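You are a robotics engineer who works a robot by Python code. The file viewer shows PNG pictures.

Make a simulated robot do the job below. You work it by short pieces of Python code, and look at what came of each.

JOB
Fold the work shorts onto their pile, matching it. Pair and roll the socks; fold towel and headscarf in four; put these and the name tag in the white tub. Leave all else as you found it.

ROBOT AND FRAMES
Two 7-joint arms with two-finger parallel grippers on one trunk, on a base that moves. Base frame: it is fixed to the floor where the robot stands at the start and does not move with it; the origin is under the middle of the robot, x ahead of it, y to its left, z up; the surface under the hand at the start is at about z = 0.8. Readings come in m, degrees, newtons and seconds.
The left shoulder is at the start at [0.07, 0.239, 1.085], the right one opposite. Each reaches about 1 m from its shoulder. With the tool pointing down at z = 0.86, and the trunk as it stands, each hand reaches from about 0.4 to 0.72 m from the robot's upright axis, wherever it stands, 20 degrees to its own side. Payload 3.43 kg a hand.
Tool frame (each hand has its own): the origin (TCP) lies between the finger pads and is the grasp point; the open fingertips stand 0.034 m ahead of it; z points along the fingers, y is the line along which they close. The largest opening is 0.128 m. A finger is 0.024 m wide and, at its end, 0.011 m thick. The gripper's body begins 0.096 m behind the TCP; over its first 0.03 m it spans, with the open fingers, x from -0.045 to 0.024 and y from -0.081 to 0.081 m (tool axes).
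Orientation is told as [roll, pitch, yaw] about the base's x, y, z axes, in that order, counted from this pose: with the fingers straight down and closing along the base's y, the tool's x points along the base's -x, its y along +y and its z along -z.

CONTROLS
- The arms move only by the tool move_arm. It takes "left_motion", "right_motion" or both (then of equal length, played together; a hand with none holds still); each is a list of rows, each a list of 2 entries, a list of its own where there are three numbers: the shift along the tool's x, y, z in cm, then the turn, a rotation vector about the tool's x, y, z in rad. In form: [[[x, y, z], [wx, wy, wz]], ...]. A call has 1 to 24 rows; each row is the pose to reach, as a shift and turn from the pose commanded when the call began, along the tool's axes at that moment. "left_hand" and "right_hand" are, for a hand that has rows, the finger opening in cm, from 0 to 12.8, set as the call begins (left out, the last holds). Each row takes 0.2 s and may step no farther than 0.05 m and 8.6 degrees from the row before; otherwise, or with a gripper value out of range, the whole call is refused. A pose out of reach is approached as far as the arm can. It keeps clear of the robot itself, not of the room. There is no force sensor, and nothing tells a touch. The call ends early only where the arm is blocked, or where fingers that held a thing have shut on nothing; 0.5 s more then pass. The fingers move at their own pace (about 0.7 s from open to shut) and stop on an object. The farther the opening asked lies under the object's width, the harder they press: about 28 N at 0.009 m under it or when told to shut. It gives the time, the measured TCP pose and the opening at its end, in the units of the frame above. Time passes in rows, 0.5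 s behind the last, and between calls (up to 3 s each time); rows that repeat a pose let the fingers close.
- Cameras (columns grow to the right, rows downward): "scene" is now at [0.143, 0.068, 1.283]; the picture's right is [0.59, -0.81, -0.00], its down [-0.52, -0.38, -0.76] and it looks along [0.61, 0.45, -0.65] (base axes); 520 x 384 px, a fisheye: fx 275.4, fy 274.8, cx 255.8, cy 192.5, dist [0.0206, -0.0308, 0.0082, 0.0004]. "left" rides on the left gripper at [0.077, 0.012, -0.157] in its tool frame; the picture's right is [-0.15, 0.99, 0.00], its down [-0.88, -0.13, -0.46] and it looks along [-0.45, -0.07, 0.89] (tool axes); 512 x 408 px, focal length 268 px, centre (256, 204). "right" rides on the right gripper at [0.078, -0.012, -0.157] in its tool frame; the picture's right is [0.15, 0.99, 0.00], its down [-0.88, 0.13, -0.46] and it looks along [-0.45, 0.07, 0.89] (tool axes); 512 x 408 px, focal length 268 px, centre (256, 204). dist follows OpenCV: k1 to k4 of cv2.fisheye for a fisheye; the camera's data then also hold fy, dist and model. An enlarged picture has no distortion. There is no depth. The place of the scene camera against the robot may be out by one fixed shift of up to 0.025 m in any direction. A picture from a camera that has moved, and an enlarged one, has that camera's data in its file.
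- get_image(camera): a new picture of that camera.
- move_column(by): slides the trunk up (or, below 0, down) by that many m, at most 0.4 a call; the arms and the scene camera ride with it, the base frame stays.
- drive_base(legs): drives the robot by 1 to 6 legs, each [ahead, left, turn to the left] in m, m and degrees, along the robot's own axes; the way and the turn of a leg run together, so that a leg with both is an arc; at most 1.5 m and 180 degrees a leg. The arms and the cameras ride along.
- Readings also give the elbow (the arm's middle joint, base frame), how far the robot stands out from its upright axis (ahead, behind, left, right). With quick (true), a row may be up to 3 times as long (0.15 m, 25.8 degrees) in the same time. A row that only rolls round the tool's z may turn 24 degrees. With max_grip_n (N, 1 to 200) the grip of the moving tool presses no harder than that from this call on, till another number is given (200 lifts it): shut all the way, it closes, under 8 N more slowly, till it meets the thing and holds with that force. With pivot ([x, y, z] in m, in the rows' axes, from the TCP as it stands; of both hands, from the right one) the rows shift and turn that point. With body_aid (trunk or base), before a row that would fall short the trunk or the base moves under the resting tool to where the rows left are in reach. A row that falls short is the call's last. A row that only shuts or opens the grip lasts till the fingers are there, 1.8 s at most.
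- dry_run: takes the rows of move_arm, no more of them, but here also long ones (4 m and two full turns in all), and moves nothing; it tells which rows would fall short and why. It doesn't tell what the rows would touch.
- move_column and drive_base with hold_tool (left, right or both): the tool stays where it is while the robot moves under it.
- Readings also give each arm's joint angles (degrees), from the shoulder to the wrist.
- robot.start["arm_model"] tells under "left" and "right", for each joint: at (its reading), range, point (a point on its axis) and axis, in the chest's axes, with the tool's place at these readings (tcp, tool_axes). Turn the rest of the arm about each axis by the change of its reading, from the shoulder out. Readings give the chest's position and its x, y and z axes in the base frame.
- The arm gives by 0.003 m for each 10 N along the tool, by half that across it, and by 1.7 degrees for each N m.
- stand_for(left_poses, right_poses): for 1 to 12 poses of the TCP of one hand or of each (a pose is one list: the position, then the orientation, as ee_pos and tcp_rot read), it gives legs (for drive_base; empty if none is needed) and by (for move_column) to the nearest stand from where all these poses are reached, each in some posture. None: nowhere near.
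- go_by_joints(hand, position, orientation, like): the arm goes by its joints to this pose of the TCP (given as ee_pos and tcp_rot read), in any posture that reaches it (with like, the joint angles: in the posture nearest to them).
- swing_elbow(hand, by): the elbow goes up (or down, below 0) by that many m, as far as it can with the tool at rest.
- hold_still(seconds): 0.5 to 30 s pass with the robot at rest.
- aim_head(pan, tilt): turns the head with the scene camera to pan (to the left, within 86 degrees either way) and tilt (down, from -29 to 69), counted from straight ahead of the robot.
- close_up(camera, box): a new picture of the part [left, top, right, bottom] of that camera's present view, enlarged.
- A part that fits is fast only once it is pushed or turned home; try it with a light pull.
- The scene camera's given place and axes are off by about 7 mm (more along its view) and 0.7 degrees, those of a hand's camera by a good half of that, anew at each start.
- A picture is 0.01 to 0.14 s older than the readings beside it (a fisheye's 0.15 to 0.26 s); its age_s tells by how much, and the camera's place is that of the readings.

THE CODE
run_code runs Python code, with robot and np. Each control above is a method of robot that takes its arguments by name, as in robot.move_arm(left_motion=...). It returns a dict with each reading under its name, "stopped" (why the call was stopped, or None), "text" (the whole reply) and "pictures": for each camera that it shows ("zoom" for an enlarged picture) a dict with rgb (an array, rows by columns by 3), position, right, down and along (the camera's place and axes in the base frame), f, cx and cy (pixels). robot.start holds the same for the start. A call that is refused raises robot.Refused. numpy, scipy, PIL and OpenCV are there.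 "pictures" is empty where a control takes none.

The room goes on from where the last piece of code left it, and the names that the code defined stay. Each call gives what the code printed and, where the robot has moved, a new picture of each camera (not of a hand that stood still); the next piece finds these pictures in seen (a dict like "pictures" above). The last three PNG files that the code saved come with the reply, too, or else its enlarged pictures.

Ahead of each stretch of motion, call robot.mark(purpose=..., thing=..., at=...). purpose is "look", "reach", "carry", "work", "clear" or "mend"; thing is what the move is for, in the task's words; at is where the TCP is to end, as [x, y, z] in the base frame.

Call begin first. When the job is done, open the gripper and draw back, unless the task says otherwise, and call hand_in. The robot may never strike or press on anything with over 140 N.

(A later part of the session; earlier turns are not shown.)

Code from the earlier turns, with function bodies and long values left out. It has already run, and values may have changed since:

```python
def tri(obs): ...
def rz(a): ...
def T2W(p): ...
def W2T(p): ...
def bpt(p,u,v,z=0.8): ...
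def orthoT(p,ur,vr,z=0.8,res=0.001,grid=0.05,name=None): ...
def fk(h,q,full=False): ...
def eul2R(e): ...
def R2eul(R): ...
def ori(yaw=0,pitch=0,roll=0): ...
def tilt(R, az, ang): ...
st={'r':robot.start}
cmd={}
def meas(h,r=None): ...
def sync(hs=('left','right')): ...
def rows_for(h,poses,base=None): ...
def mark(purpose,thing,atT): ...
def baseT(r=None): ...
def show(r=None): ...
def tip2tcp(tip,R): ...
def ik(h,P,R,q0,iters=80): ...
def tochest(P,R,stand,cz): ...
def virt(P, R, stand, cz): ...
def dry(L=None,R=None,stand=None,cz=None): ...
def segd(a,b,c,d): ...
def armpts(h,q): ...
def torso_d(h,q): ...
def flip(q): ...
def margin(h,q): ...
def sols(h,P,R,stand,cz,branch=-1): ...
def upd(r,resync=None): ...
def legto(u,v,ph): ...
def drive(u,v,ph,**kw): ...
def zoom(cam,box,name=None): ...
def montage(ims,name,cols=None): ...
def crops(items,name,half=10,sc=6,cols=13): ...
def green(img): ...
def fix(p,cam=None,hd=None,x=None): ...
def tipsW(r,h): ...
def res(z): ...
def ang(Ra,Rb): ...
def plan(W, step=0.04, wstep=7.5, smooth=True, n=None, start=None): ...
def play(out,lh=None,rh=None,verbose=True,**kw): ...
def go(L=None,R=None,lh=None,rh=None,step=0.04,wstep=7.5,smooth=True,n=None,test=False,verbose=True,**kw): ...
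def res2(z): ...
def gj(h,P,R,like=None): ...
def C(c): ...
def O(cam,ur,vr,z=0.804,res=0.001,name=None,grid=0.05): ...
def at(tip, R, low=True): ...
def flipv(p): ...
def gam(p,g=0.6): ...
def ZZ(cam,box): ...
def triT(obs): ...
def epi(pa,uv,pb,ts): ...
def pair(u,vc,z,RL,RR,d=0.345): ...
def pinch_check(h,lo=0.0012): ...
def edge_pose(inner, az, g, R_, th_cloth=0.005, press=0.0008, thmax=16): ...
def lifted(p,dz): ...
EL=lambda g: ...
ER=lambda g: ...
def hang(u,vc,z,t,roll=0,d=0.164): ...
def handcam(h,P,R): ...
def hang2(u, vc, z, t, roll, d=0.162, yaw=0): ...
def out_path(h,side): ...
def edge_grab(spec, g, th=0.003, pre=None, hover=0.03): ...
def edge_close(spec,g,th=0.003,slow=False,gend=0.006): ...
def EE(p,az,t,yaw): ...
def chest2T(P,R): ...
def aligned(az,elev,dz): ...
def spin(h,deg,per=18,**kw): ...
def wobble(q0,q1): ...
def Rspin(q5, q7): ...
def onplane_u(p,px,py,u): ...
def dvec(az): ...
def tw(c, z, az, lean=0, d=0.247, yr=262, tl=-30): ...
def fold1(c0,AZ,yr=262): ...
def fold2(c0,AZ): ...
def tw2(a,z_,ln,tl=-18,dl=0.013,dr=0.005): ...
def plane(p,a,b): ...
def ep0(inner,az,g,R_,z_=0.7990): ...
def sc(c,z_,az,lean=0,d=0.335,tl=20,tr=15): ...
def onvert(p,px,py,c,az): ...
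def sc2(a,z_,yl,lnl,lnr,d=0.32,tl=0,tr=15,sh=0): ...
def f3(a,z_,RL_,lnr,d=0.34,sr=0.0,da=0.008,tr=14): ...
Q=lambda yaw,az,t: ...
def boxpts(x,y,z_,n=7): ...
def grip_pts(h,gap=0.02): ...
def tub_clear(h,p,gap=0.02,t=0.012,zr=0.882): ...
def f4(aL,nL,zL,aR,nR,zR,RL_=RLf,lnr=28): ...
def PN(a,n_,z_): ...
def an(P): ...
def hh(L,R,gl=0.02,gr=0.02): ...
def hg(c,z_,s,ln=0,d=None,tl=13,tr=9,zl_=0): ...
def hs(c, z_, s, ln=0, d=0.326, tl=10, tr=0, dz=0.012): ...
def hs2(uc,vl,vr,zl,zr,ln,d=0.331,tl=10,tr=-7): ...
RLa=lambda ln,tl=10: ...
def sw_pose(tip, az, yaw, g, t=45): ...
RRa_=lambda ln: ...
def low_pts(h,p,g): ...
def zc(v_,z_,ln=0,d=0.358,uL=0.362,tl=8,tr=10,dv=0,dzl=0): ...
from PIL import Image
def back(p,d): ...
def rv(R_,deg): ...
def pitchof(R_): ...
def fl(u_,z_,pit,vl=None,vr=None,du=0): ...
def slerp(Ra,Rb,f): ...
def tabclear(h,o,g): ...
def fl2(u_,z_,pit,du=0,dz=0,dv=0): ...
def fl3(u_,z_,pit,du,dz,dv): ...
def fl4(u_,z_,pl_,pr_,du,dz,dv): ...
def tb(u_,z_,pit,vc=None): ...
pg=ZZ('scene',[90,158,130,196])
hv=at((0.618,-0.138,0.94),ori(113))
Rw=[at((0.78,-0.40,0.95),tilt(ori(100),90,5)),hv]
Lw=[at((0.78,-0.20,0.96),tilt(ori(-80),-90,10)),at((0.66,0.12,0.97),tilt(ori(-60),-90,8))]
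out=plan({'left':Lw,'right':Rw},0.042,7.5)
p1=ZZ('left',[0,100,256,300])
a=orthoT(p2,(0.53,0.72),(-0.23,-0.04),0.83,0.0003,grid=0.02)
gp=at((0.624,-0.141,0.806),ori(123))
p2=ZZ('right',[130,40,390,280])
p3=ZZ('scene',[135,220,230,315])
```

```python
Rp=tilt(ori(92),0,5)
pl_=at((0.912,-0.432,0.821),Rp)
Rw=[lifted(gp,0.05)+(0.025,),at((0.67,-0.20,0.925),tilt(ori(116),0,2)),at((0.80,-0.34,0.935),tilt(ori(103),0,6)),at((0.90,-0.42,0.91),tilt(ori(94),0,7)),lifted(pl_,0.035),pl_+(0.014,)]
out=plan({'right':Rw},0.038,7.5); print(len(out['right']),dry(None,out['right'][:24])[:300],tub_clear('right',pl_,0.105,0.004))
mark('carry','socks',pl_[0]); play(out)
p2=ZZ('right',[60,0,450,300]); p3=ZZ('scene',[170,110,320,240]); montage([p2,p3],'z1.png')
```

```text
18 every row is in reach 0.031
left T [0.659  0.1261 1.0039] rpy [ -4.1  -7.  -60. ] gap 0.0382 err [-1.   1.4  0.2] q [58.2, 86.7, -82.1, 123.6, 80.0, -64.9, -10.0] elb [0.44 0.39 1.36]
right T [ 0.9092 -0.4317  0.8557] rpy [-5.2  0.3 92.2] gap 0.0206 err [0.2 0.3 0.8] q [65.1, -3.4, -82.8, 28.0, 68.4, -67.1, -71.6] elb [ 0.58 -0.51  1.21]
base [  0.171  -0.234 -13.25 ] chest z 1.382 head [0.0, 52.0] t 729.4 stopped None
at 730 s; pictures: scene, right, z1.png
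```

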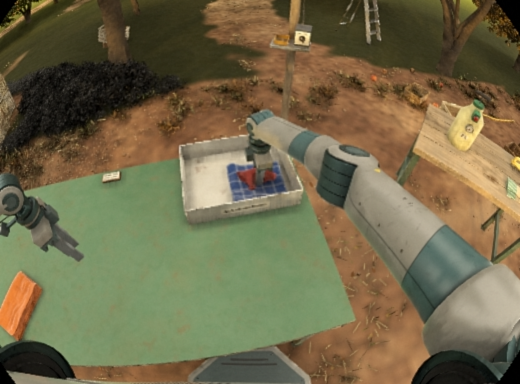

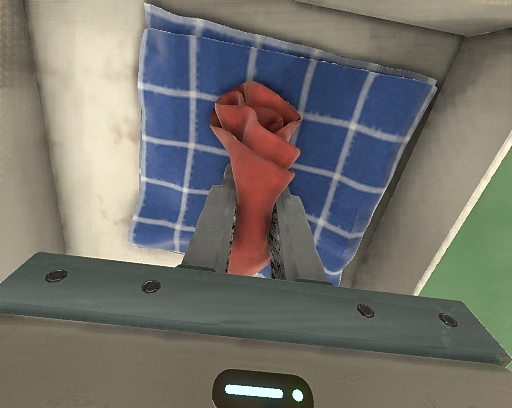

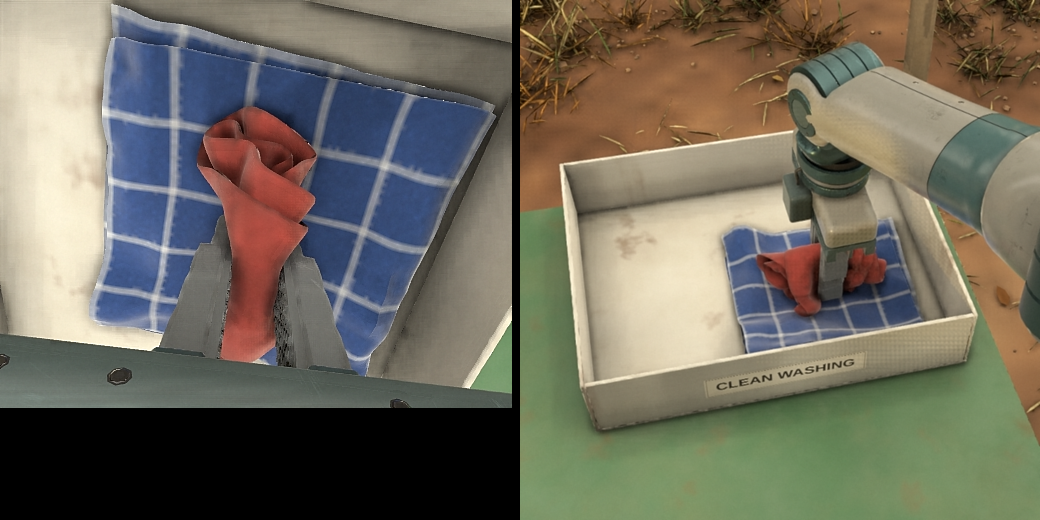

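```python
up=at((0.895,-0.43,0.935),tilt(ori(92),0,6))
mark('clear','socks',up[0])
rows=[lifted(pl_,0.001),lifted(pl_,0.003),lifted(pl_,0.006)]+plan({'right':[lifted(pl_,0.05),up]},0.025,start={'right':lifted(pl_,0.006)})['right']
play({'right':rows},rh=10,max_grip_n=30)
p2=ZZ('right',[130,20,380,240]); p3=ZZ('scene',[215,145,305,215]); montage([p2,p3],'z1.png')
```

```text
left T [0.659  0.1262 1.0038] rpy [ -4.1  -7.  -60. ] gap 0.0382 err [-1.   1.5  0.1] q [58.3, 86.8, -82.1, 123.6, 80.2, -65.0, -10.1] elb [0.44 0.39 1.36]
right T [ 0.8908 -0.43    0.969 ] rpy [-5.9  0.3 92.2] gap 0.0998 err [-0.6  0.   0.2] q [72.1, 8.6, -83.7, 58.1, 69.4, -78.7, -55.0] elb [ 0.58 -0.6   1.25]
base [  0.171  -0.234 -13.25 ] chest z 1.3809 head [0.0, 52.0] t 732.5 stopped None
at 732 s; pictures: scene, right, z1.png
```

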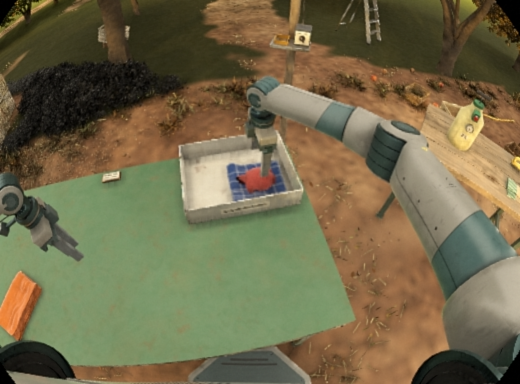

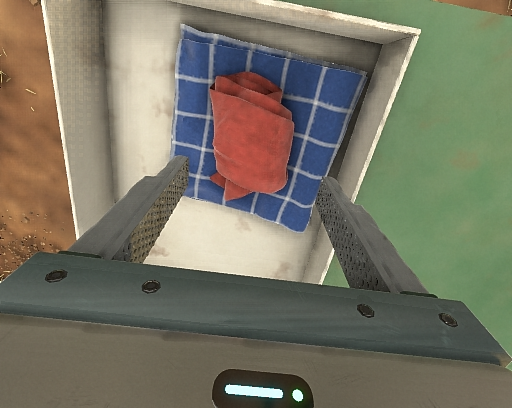

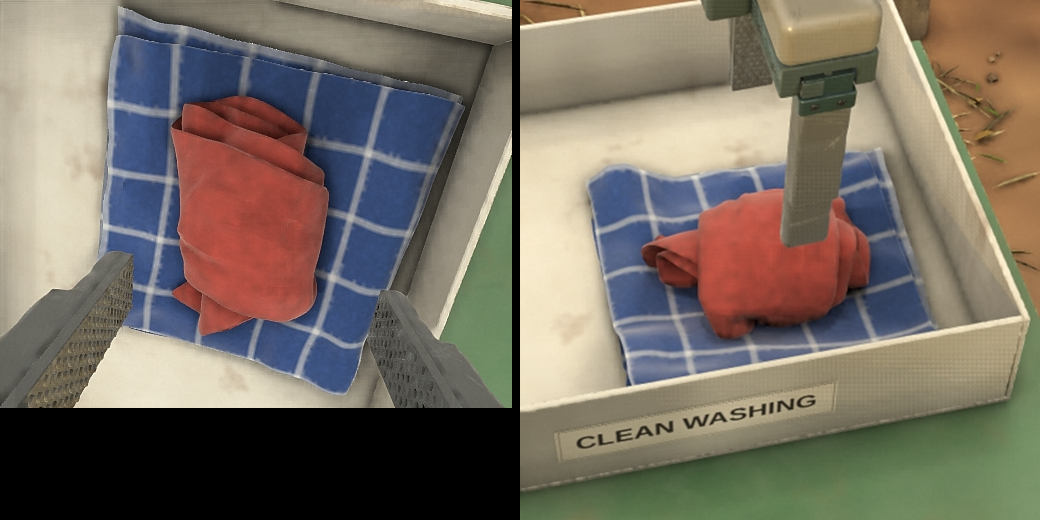

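```python
def tagpose(u_,v_,z_,ln=25,yaw=0): return at((u_,v_,z_),tilt(ori(yaw),yaw,ln))
RT_=tilt(ori(-30),-120,42)
Lp=[at((0.63,0.58,0.90),RT_),at((0.605,0.54,0.825),RT_),at((0.60,0.53,0.98),tilt(ori(-30),-120,20))]
for ln in(22,28):
  Rp_=[tagpose(1.03,0.125,0.89,ln),tagpose(1.06,0.125,0.808,ln),tagpose(1.03,0.125,0.93,ln)]
  for stand in[(0.17,0.25,0),(0.17,0.28,5)]:
    print(ln,stand,dry(Lp,Rp_,stand,1.38)[:260].replace('\n',' | '))
def tw(v_,z_,ln,fw=10,u_=0.935,yaw=-180): return at((u_,v_,z_),tilt(tilt(ori(yaw),90,ln),0,fw))
Lq=[at((0.80,-0.1,1.03),ori(-100)),tw(-0.21,1.03,15),tw(-0.21,0.94,20),tw(-0.27,0.89,30),tw(-0.31,0.83,35),tw(-0.34,0.87,30)]
for ln in(22,28):
  Rq=[tagpose(0.95,-0.44,0.95,ln),tagpose(1.04,-0.45,0.90,ln),tagpose(1.046,-0.45,0.813,ln)]
  print(ln,dry(None,Rq)[:260])
print(dry(Lq,None)[:400])
```

```text
22 (0.17, 0.25, 0) right hand would fall short: row 2, 3 (row 2: the arm is stretched; short by 0.038 m and 0.0 degrees; another posture of the arm reaches the last pose; with body_aid the robot looks for a place from which the rows are in reach)
22 (0.17, 0.28, 5) right hand would fall short: row 2 (row 2: the arm is stretched; short by 0.004 m and 0.0 degrees; another posture of the arm reaches the last pose; with body_aid the robot looks for a place from which the rows are in reach)
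28 (0.17, 0.25, 0) right hand would fall short: row 2 (row 2: the arm is stretched; short by 0.011 m and 0.0 degrees; another posture of the arm reaches the last pose; with body_aid the robot looks for a place from which the rows are in reach)
28 (0.17, 0.28, 5) every row is in reach
22 right hand would fall short: row 2, 3 (row 2: the arm is stretched; short by 0.02 m and 0.0 degrees; the last pose is in reach with the trunk moved by -0.2 m; with body_aid the robot looks for a place from which the rows are in reach)
28 right hand would fall short: row 3 (row 3: the arm is stretched; short by 0.083 m and 0.0 degrees; the last pose is in reach with the trunk moved by -0.1 m; with body_aid the robot looks for a place from which the rows are in reach)
left hand would fall short: row 4, 5, 6 (row 4: the arm would meet the other arm; short by 0.042 m and 5.0 degrees; the last pose is in reach with the trunk moved by -0.3 m; with body_aid the robot looks for a place from which the rows are in reach)
at 732 s; pictures: scene
```

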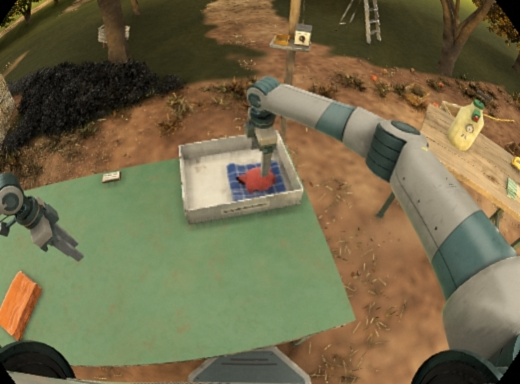

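```python
LN=28
hv=tagpose(1.015,0.125,0.955,LN)
print(dry([tagpose(1.02,0.125,0.885,LN),tagpose(1.06,0.125,0.808,LN),tagpose(1.03,0.05,0.92,LN),tagpose(1.03,-0.37,0.92,LN),tagpose(1.048,-0.385,0.813,LN)],None,tuple(baseT()),1.31)[:300])
Rw=[at((0.78,-0.48,1.0),tilt(ori(80),0,6)),at((0.56,-0.60,1.06),ori(45))]
Lw=[at((0.85,0.125,0.975),tilt(ori(-28),0,16)),hv]
out=plan({'left':Lw,'right':Rw},0.042,7.5); print(dry(out['left'],out['right'])[:300])
```

```text
left hand would fall short: row 4, 5 (row 4: the arm would meet the other arm; short by 0.009 m and 0.0 degrees; the last pose is in reach with the trunk moved by -0.15 m; with body_aid the robot looks for a place from which the rows are in reach)
every row is in reach
at 732 s; pictures: scene
```

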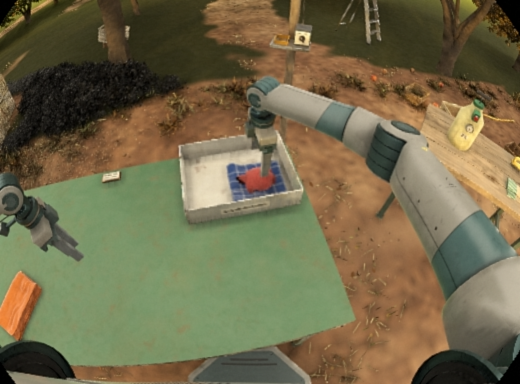

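```python
mark('reach','name tag',tagpose(1.06,0.125,0.808,LN)[0])
play(out,lh=10.2)
for cz in(1.38,1.33,1.30,1.27):
    print(cz,dry([tagpose(1.02,0.125,0.885,LN),tagpose(1.06,0.125,0.808,LN),tagpose(1.03,0.05,0.92,LN),tagpose(1.03,-0.37,0.92,LN),tagpose(1.048,-0.385,0.813,LN)],None,tuple(baseT()),cz)[:140])
p1=ZZ('left',[156,60,356,220]); p3=ZZ('scene',[90,158,130,196])
b=orthoT(p1,(1.0,1.12),(0.06,0.19),0.814,0.00025,grid=0.02); montage([p1,b,p3],'z1.png')
```

```text
left T [0.9985 0.1263 0.9848] rpy [ -0.  -27.9   0.2] gap 0.1025 err [-0.5  1.3 -0.2] q [62.4, 58.6, -75.5, 78.4, 60.0, -55.1, 39.7] elb [0.59 0.27 1.27]
right T [ 0.5596 -0.6004  1.0946] rpy [-0.2 -0.1 45.1] gap 0.0998 err [-0.4 -0.4  0.6] q [70.2, 56.5, -74.1, 130.1, 80.8, -96.1, 13.6] elb [ 0.35 -0.87  1.3 ]
base [  0.171  -0.234 -13.25 ] chest z 1.3809 head [0.0, 52.0] t 735.3 stopped None
1.38 left hand would fall short: row 5 (row 5: the arm is stretched; short by 0.052 m and 0.0 degrees; the last pose is in reach with the trunk m
1.33 left hand would fall short: row 5 (row 5: the arm is stretched; short by 0.02 m and 0.0 degrees; the last pose is in reach with the trunk mo
1.3 every row is in reach
1.27 every row is in reach
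at 735 s; pictures: scene, right, left, z1.png
```

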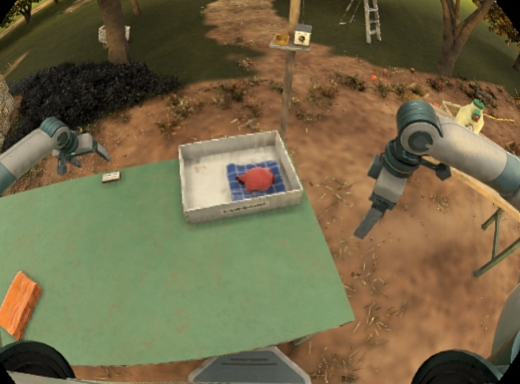

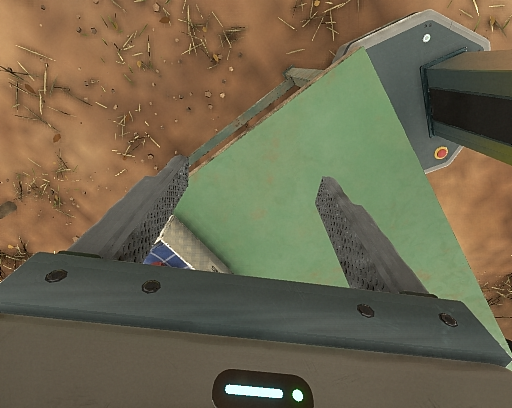

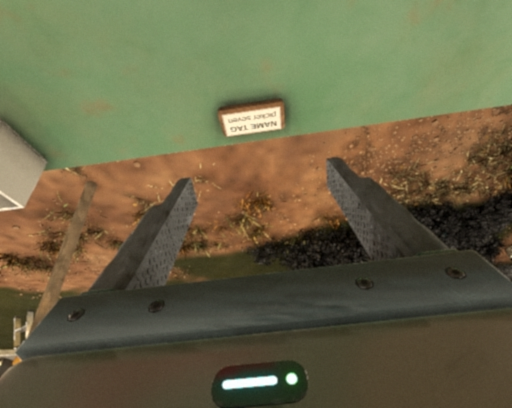

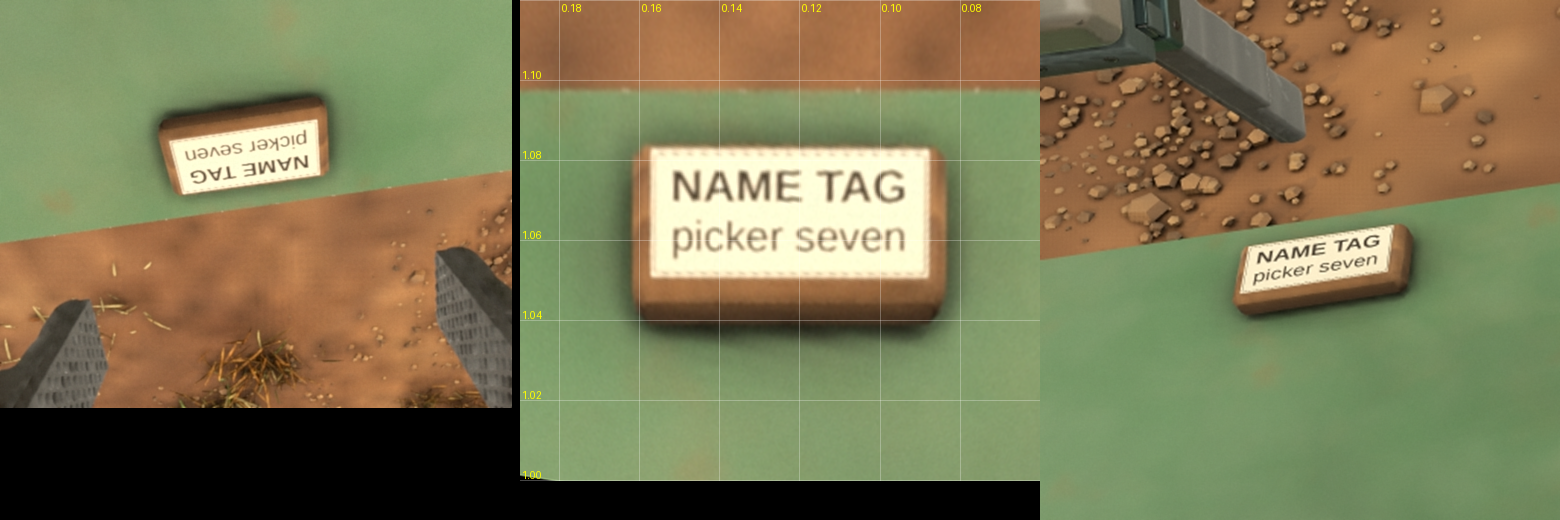

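```python
for a,b in(((318,120),(200,293)),((171,139),(348,274)),((318,175),(208,246)),((182,194),(355,227))): print(triT([(p1,*a),(p3,*b)]))
upd(robot.move_column(by=-0.085),('left','right')); show()
p1b=ZZ('left',[156,60,356,220]); Image.fromarray(p1b['rgb']).save('z1.png')
```

```text
(array([1.0458, 0.1578, 0.8199]), 2.8)
(array([1.0472, 0.0901, 0.8159]), 2.7)
(array([1.0731, 0.1559, 0.8242]), 2.6)
(array([1.0775, 0.0887, 0.818 ]), 3.1)
left T [0.9977 0.1263 0.9007] rpy [  0.  -28.1   0.1] gap 0.1025 err [0. 0. 0.] q [63.0, 58.7, -76.6, 78.5, 60.2, -54.5, 40.0] elb [0.59 0.27 1.19]
right T [ 0.5585 -0.6001  1.0107] rpy [-0.2 -0.1 45.1] gap 0.0998 err [0. 0. 0.] q [70.4, 56.5, -74.4, 130.1, 80.9, -96.0, 13.7] elb [ 0.35 -0.87  1.22]
base [  0.171  -0.234 -13.25 ] chest z 1.2967 head [0.0, 52.0] t 736.9 stopped None
at 737 s; pictures: scene, right, left, z1.png
```

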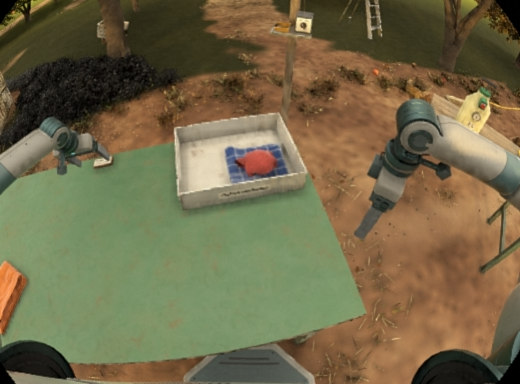

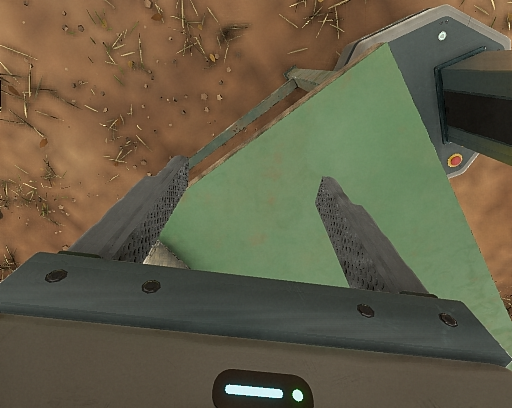

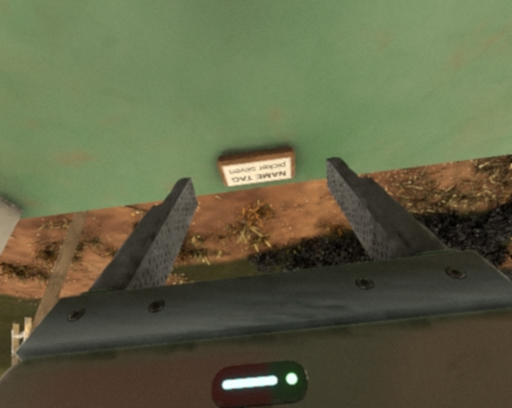

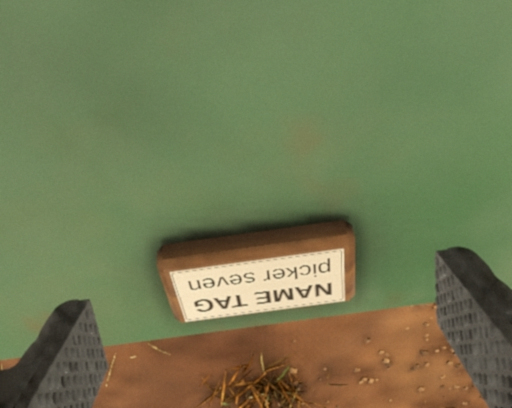

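```python
gp=tagpose(1.066,0.123,0.809,LN)
mark('reach','name tag',gp[0])
go(L=[tagpose(1.052,0.123,0.835,LN),gp+(0.012,)],step=0.025,verbose=False)
play({'left':[gp]},lh=0,max_grip_n=15)
p1=ZZ('left',[140,110,380,290]); Image.fromarray(p1['rgb']).save('z1.png')
pl_=tagpose(1.053,-0.385,0.8145,LN)
Lw=[tagpose(1.055,0.115,0.86,LN)+(0.025,),tagpose(1.03,0.0,0.925,LN),tagpose(1.025,-0.20,0.935,LN),tagpose(1.035,-0.36,0.915,LN),tagpose(1.049,-0.385,0.85,LN),pl_+(0.012,)]
out=plan({'left':Lw},0.042,7.5); print(len(out['left']),dry(out['left'][:24],None)[:200],min(tub_clear('left',p,0.078,0.004) for p in out['left']),tub_clear('left',pl_,0.1,0.004))
```

```text
left T [1.0506 0.123  0.8386] rpy [ -0.2 -27.6   0. ] gap 0.0794 err [ 0.6 -0.  -0.4] q [61.1, 47.7, -75.5, 56.8, 64.8, -47.9, 27.8] elb [0.63 0.21 1.15]
right T [ 0.5588 -0.6002  1.0099] rpy [-0.1 -0.1 45.1] gap 0.0998 err [ 0.3 -0.1 -0.8] q [70.4, 56.5, -74.4, 130.1, 80.8, -96.0, 13.7] elb [ 0.35 -0.87  1.22]
base [  0.171  -0.234 -13.25 ] chest z 1.2967 head [0.0, 52.0] t 739.9 stopped None
19 left hand would fall short: row 18, 19 (row 18: the arm is stretched; short by 0.006 m and 0.0 degrees; the last pose is in reach with the trunk moved by -0.05 m; with body_aid the robot looks for a p 0.02 0.02
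at 740 s; pictures: scene, left, z1.png
```

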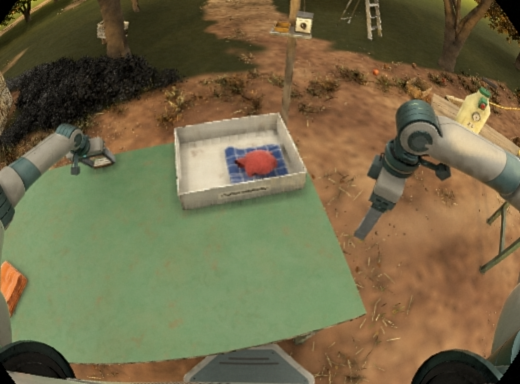

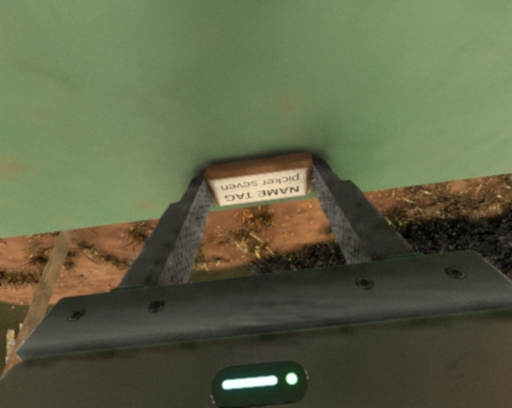

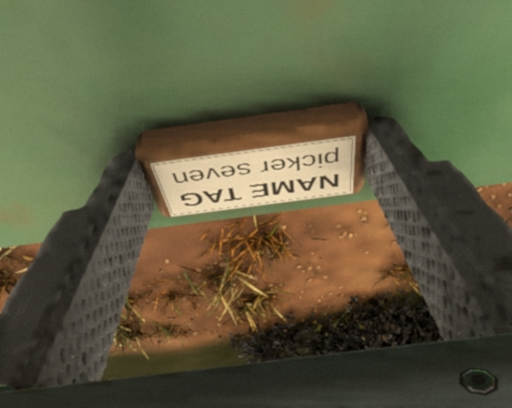

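```python
for vv in(-0.375,-0.365,-0.355):
    pl_=tagpose(1.051,vv,0.8145,LN)
    Lw=[tagpose(1.055,0.115,0.86,LN)+(0.025,),tagpose(1.03,0.0,0.925,LN),tagpose(1.025,-0.20,0.935,LN),tagpose(1.035,vv+0.02,0.915,LN),tagpose(1.047,vv,0.85,LN),pl_+(0.012,)]
    out=plan({'left':Lw},0.042,7.5); t_=dry(out['left'][:24],None); print(vv,t_[:100])
    if t_.startswith('every'): break
mark('carry','name tag',pl_[0]); play(out)
p1=ZZ('left',[100,60,420,290]); p3=ZZ('scene',[170,100,310,215]); montage([p1,p3],'z1.png')
```

```text
-0.375 every row is in reach
left T [ 1.0365 -0.3776  0.8439] rpy [ -0.  -27.8  -0. ] gap 0.0792 err [ 1.5 -2.6 -0.6] q [69.0, -7.5, -77.2, 19.5, 46.7, -55.3, 49.6] elb [ 0.66 -0.19  1.15]
right T [ 0.5586 -0.6016  1.0094] rpy [-0.1 -0.1 45.1] gap 0.0998 err [ 0.1 -1.6 -1.3] q [70.5, 56.4, -74.4, 130.2, 80.9, -96.1, 13.8] elb [ 0.35 -0.87  1.22]
base [  0.171  -0.234 -13.25 ] chest z 1.296 head [0.0, 52.0] t 744.4 stopped None
at 744 s; pictures: scene, left, z1.png
```

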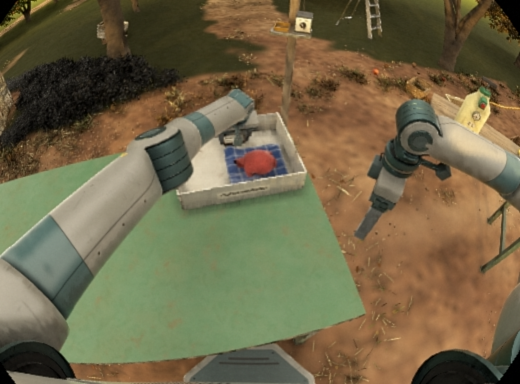

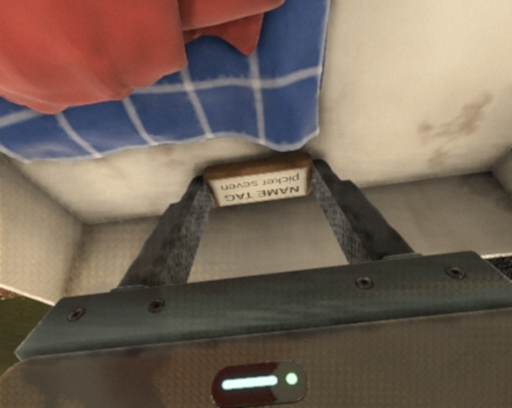

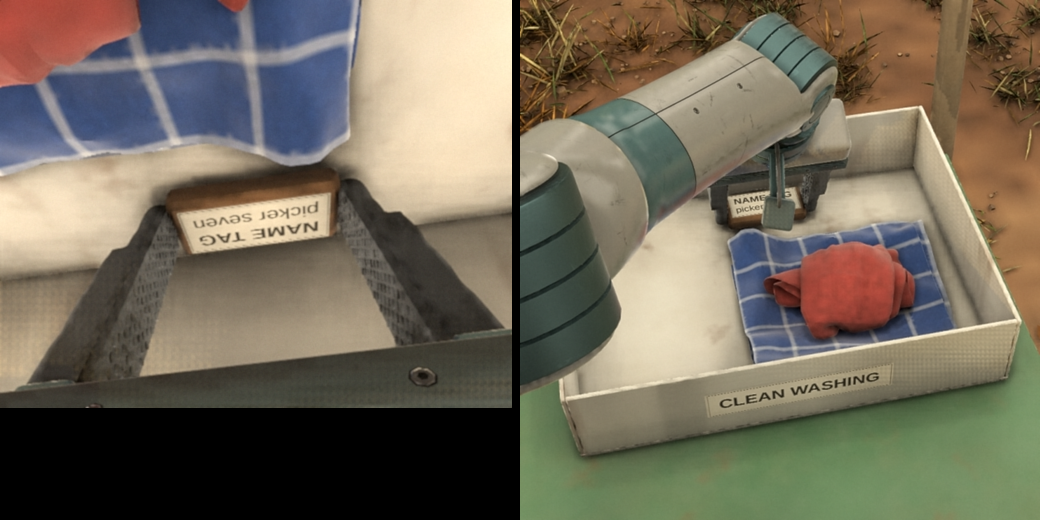

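```python
stP=(0.165,0.14,0)
hvT=at((0.615,0.555,0.915),tilt(ori(-30),-120,10))
hv_now=virt(hvT[0],hvT[1],stP,st['r']['chest position'][2])
print(hv_now[0].round(3))
Lw=[lifted(pl_,0.002)+(0.0007,),tagpose(1.035,-0.37,0.86,LN)+(0.025,),tagpose(0.99,-0.31,0.935,24),at((0.85,-0.10,0.945),tilt(ori(-22),-30,10)),hv_now]
out=plan({'left':Lw},0.042,7.5); print(len(out['left']),dry(out['left'][:24],None)[:200],min(tub_clear('left',p,0.096,0.004) for p in out['left']))
mark('clear','name tag',Lw[2][0]); play({'left':out['left'][:8]},lh=9.6,verbose=False)
q=ZZ('left',[100,60,420,290])
mark('reach','towel',hvT[0]); play({'left':out['left'][8:]},lh=4.2)
p3=ZZ('scene',[170,100,310,215]); montage([q,p3],'z1.png')
```

```text
[0.708 0.071 0.948]
19 every row is in reach 0.022
left T [0.7091 0.0715 0.9488] rpy [-10.2   0.1 -43.4] gap 0.0422 err [0.7 0.5 0.3] q [63.9, 74.6, -77.3, 115.0, 88.6, -79.9, 8.3] elb [0.51 0.35 1.24]
right T [ 0.5589 -0.6004  1.0098] rpy [-0.1 -0.1 45.1] gap 0.0998 err [ 0.4 -0.3 -0.9] q [70.4, 56.4, -74.4, 129.9, 80.9, -96.1, 13.5] elb [ 0.35 -0.87  1.22]
base [  0.171  -0.234 -13.25 ] chest z 1.2957 head [0.0, 52.0] t 750.8 stopped None
at 751 s; pictures: scene, left, z1.png
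```

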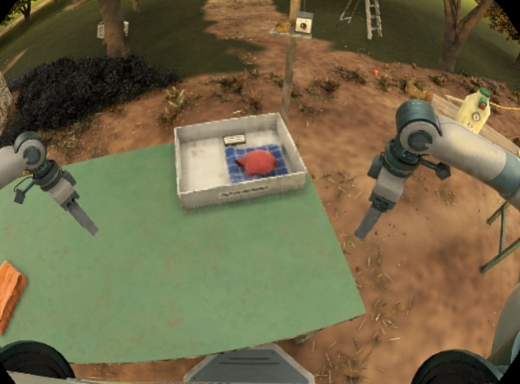

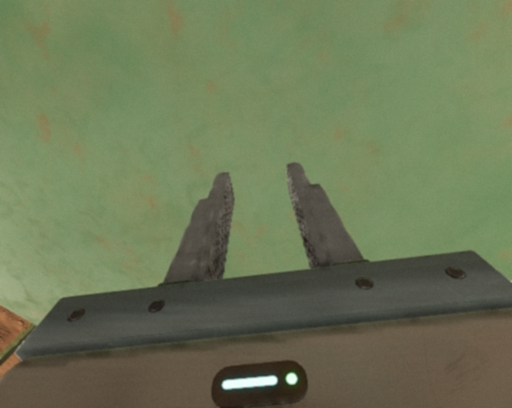

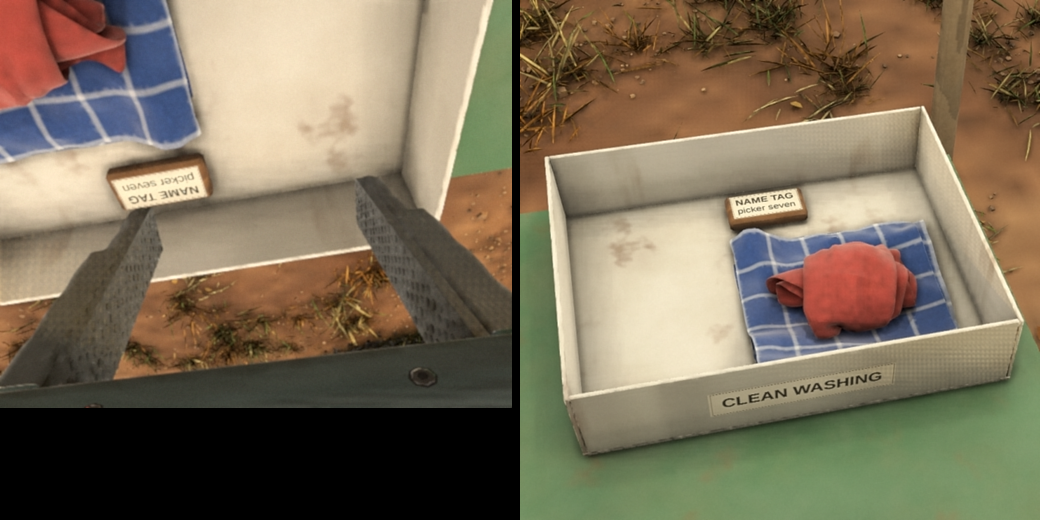

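```python
drive(*stP); show()
p1=ZZ('left',[60,0,452,290]); p3=ZZ('scene',[30,170,210,330])
a=orthoT(p1,(0.42,0.76),(0.34,0.66),0.818,0.0005,grid=0.02); b=orthoT(p3,(0.42,0.76),(0.34,0.66),0.818,0.0005,grid=0.02)
montage([a,b],'z1.png'); montage([p1,p3],'z2.png')
```

```text
left T [0.6177 0.5619 0.9484] rpy [-10.3   0.1 -30.2] gap 0.0422 err [0. 0. 0.] q [63.9, 74.6, -77.3, 115.0, 88.6, -79.9, 8.4] elb [0.36 0.79 1.24]
right T [ 0.6246 -0.1265  1.0101] rpy [-0.2  0.  58.2] gap 0.0998 err [0. 0. 0.] q [70.4, 56.4, -74.4, 129.9, 80.9, -96.1, 13.5] elb [ 0.48 -0.44  1.22]
base [0.158 0.14  0.05 ] chest z 1.2957 head [0.0, 52.0] t 753.6 stopped None
at 754 s; pictures: scene, right, left, z1.png, z2.png
```

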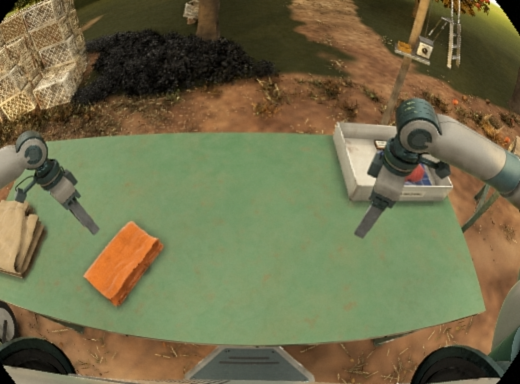

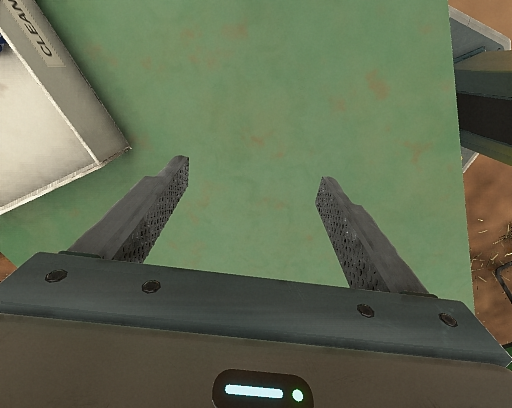

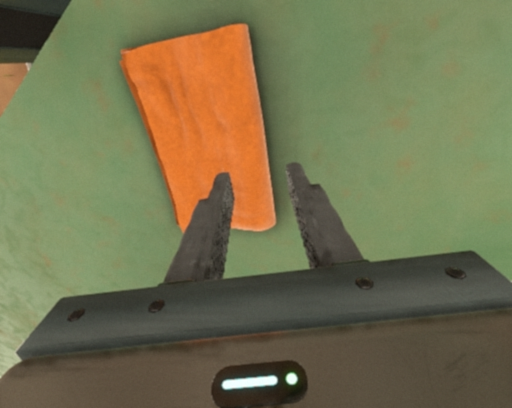

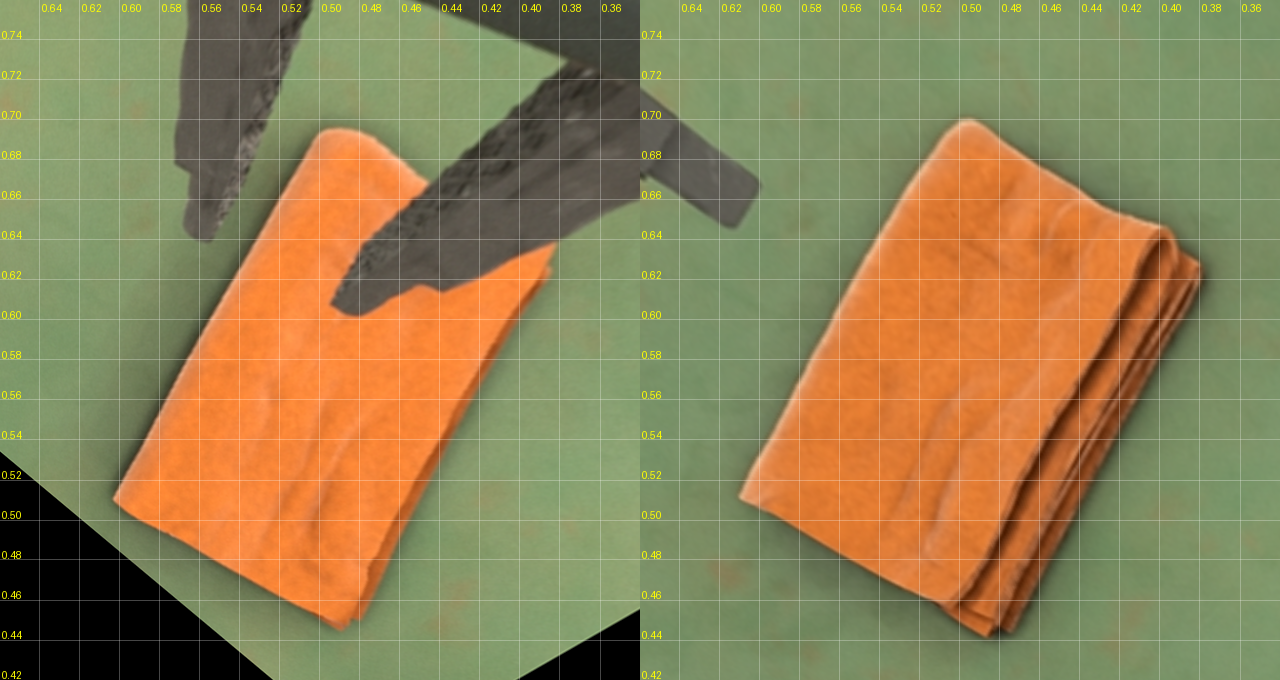

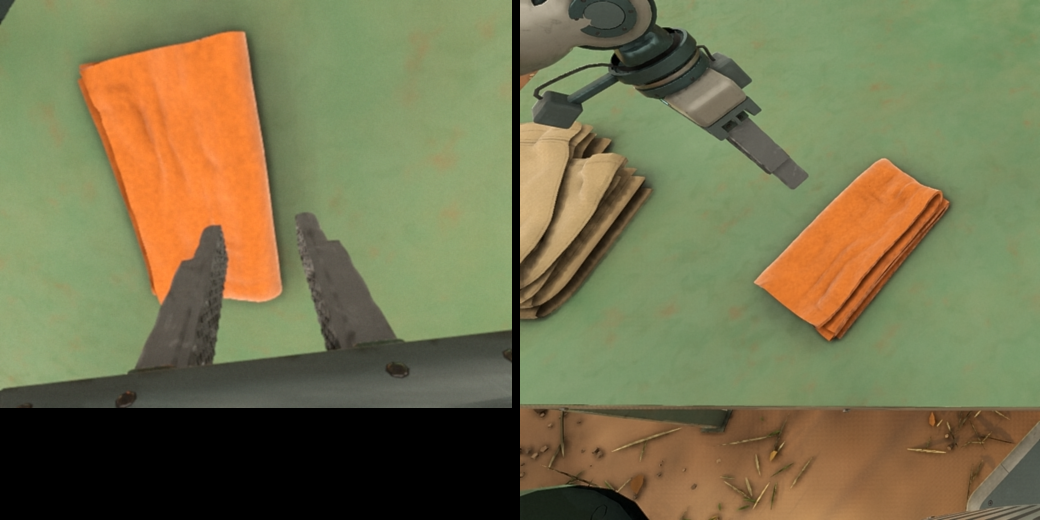

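```python
inner=np.array([0.602,0.5535])+0.030*dvec(-119)[:2]
spec={'left':(inner,-119,ori(-29))}
W_=edge_grab(spec,0.042,0.009,hover=0.04)
mark('reach','towel',W_['left'][-1][0])
go(L=W_['left'],step=0.03,verbose=True)
q=ZZ('left',[140,20,380,290])
edge_close(spec,0.042,0.009,slow=True)
p1=ZZ('left',[100,0,420,290]); p3=ZZ('scene',[50,190,190,320]); montage([q,p1,p3],'z1.png')
```

```text
left T [0.6007 0.5495 0.8409] rpy [-10.5   0.  -29.2] gap 0.0424 err [ 0.3 -1.2  2.6] q [53.3, 71.1, -81.2, 111.2, 79.8, -68.1, 9.6] elb [0.37 0.78 1.2 ]
right T [ 0.6244 -0.1278  1.0099] rpy [-0.1 -0.1 58.2] gap 0.0998 err [-0.2 -1.3 -0.2] q [70.4, 56.4, -74.4, 129.9, 80.9, -96.0, 13.5] elb [ 0.48 -0.44  1.22]
base [0.158 0.139 0.05 ] chest z 1.2959 head [0.0, 52.0] t 755.2 stopped None
left T [0.5959 0.5402 0.8406] rpy [-16.2  -0.2 -29. ] gap 0.0147 err [ 1.1 -0.3  4.6] q [52.3, 70.9, -80.2, 108.7, 86.7, -67.1, 4.8] elb [0.37 0.78 1.2 ]
right T [ 0.6244 -0.1279  1.0097] rpy [-0.1 -0.1 58.2] gap 0.0998 err [-0.2 -1.4 -0.4] q [70.4, 56.4, -74.4, 129.8, 80.9, -96.0, 13.4] elb [ 0.48 -0.44  1.22]
base [0.158 0.14  0.05 ] chest z 1.2958 head [0.0, 52.0] t 758.4 stopped None
left gap 0.0147
at 758 s; pictures: scene, left, z1.png
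```

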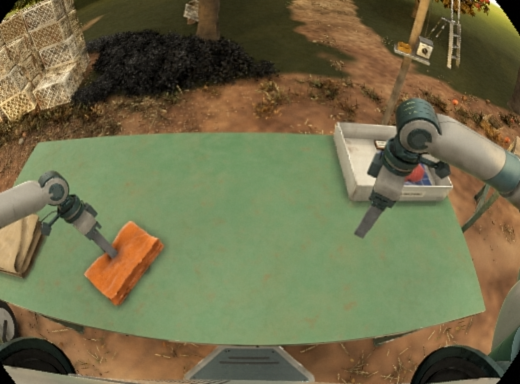

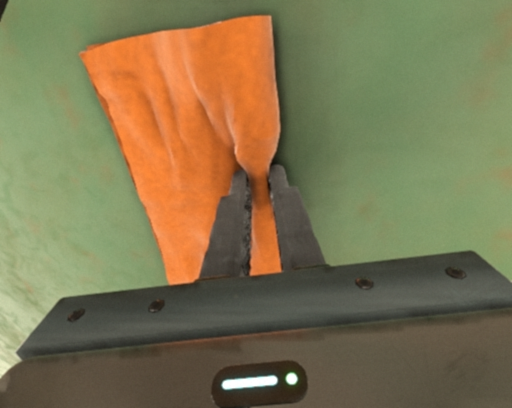

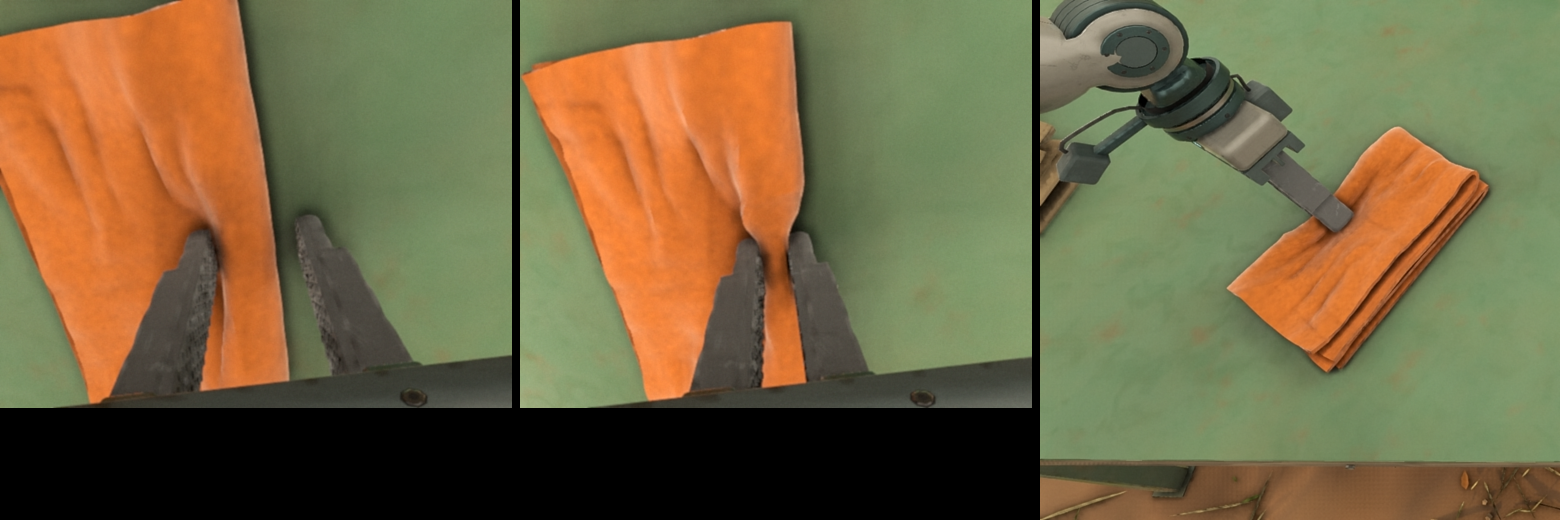

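```python
t0=cmd['left'][0]+cmd['left'][1][:,2]*0.034; print(t0.round(4)); dn=dvec(-119)
Lw=[at(t0+dn*0.005+[0,0,0.04],tilt(ori(-29),-119,16))+(0.018,),at(t0+dn*0.04+[0,0,0.10],tilt(ori(-32),-122,12)),at(t0+dn*0.08+[0,0,0.17],tilt(ori(-40),-130,8))]
mark('carry','towel',(0.92,-0.31,0.86))
go(L=Lw,step=0.028)
p1=ZZ('left',[100,0,420,290]); p3=ZZ('scene',[40,150,200,320]); montage([p1,p3],'z1.png')
```

```text
[0.5903 0.5323 0.8033]
left T [0.5547 0.4654 1.0072] rpy [ -7.7   0.1 -40.1] gap 0.0137 err [ 0.2 -0.5  0.2] q [68.5, 70.6, -74.8, 135.3, 88.3, -88.3, 23.2] elb [0.39 0.78 1.24]
right T [ 0.6249 -0.1277  1.0097] rpy [-0.1 -0.1 58.2] gap 0.0998 err [ 0.3 -1.2 -0.4] q [70.5, 56.4, -74.3, 129.9, 81.0, -96.1, 13.5] elb [ 0.48 -0.44  1.22]
base [0.158 0.14  0.05 ] chest z 1.2949 head [0.0, 52.0] t 760.6 stopped None
at 761 s; pictures: scene, left, z1.png
```

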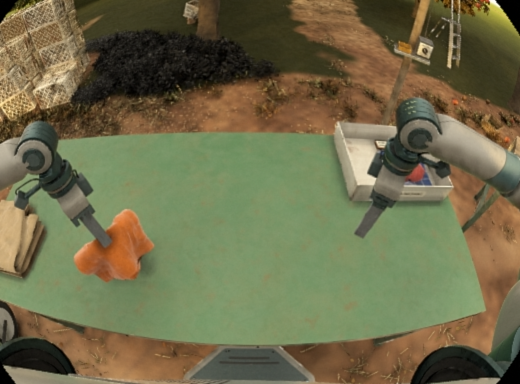

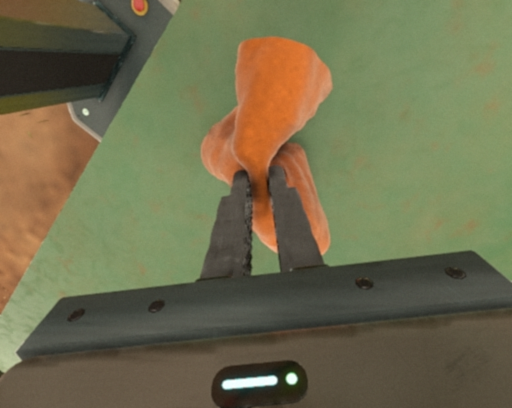

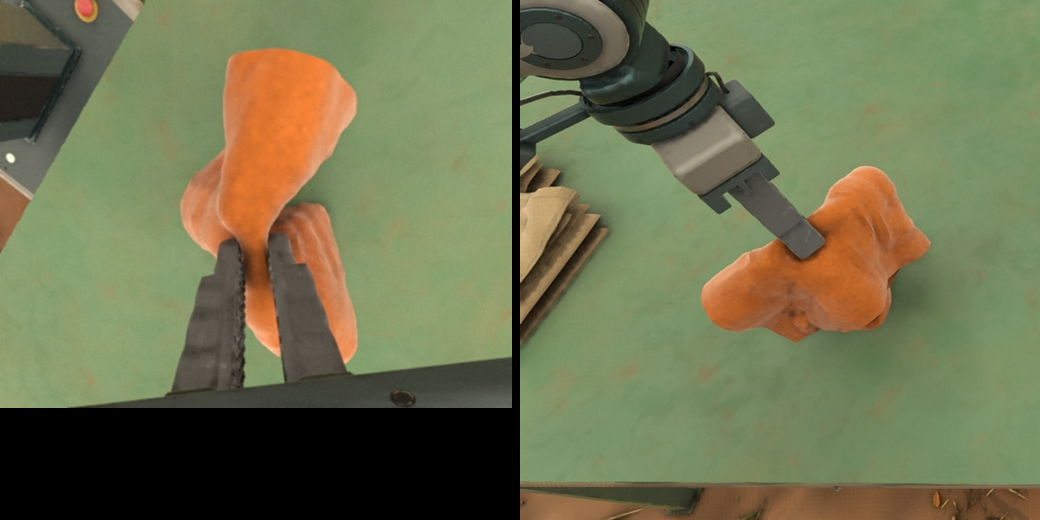

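```python
p1=ZZ('left',[170,25,370,265]); p3=ZZ('scene',[68,200,162,294]); montage([Image.fromarray(p1['rgb']).resize((1000,797)),Image.fromarray(p3['rgb']).resize((797,797))],'z1.png')
```

```text
at 764 s; pictures: z1.png
```

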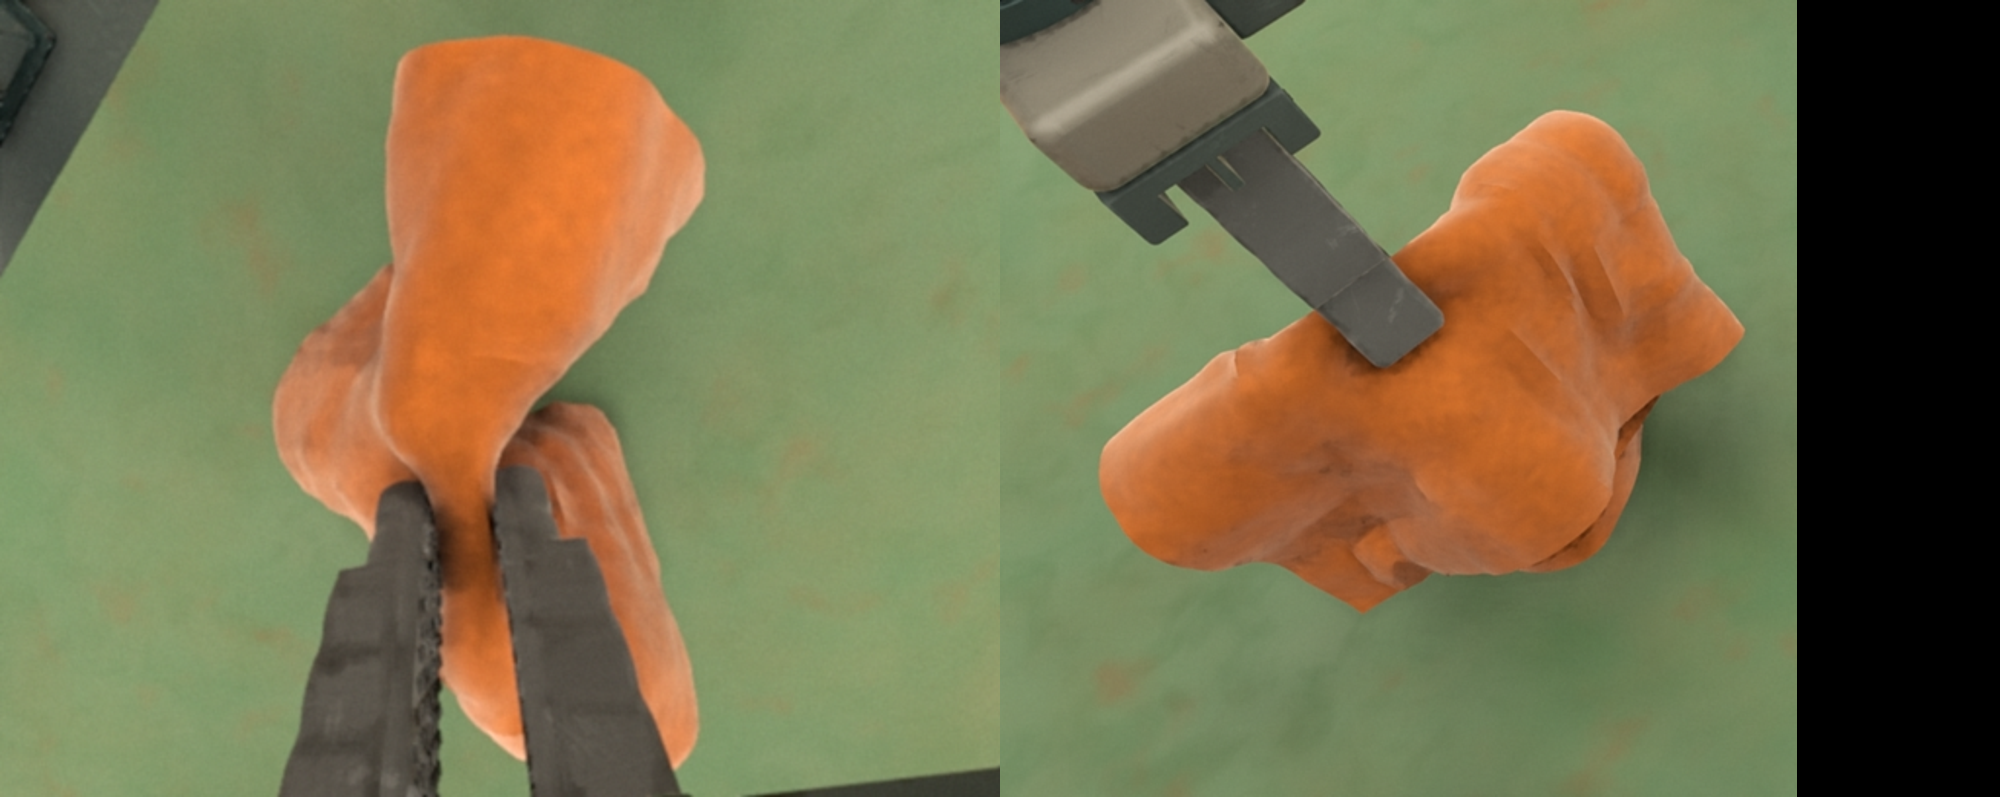

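```python
print('near end',triT([(p1,261,19),(p3,68,297)]),'far end',triT([(p1,266,386),(p3,365,73)]),'flute',triT([(p1,141,207),(p3,345,365)]))
def tp(u_,v_,z_,inw,ln): return at((u_,v_,z_),tilt(ori(inw+90),inw,ln))
stB=(-0.11,0.06,0)
sq=[tp(0.285,0.38,0.95,-150,6),tp(0.285,0.38,0.875,-180,8),tp(0.36,0.38,0.868,-180,18),tp(0.43,0.38,0.85,-180,28),tp(0.505,0.38,0.836,-180,33),tp(0.52,0.44,0.834,-150,33),tp(0.49,0.51,0.832,-115,35),tp(0.45,0.57,0.83,-90,38),tp(0.45,0.61,0.87,-90,30)]
print(dry(sq,None,stB,1.295)[:400])
RS=tilt(ori(-90),0,74)
print(dry([at((0.36,0.56,0.88),tilt(ori(-45),0,35)),at((0.30,0.52,0.818),RS),at((0.364,0.52,0.805),RS),at((0.36,0.52,0.9),tilt(ori(-90),0,50)),at((0.44,0.5,1.06),tilt(ori(-90),0,22))],None,stB,1.295)[:400])
```

```text
near end (array([0.4989, 0.5347, 0.9827]), 16.5) far end (array([0.6179, 0.4225, 0.9842]), 26.5) flute (array([0.4968, 0.4229, 0.9062]), 3.5)
every row is in reach
every row is in reach
at 764 s; pictures: scene
```

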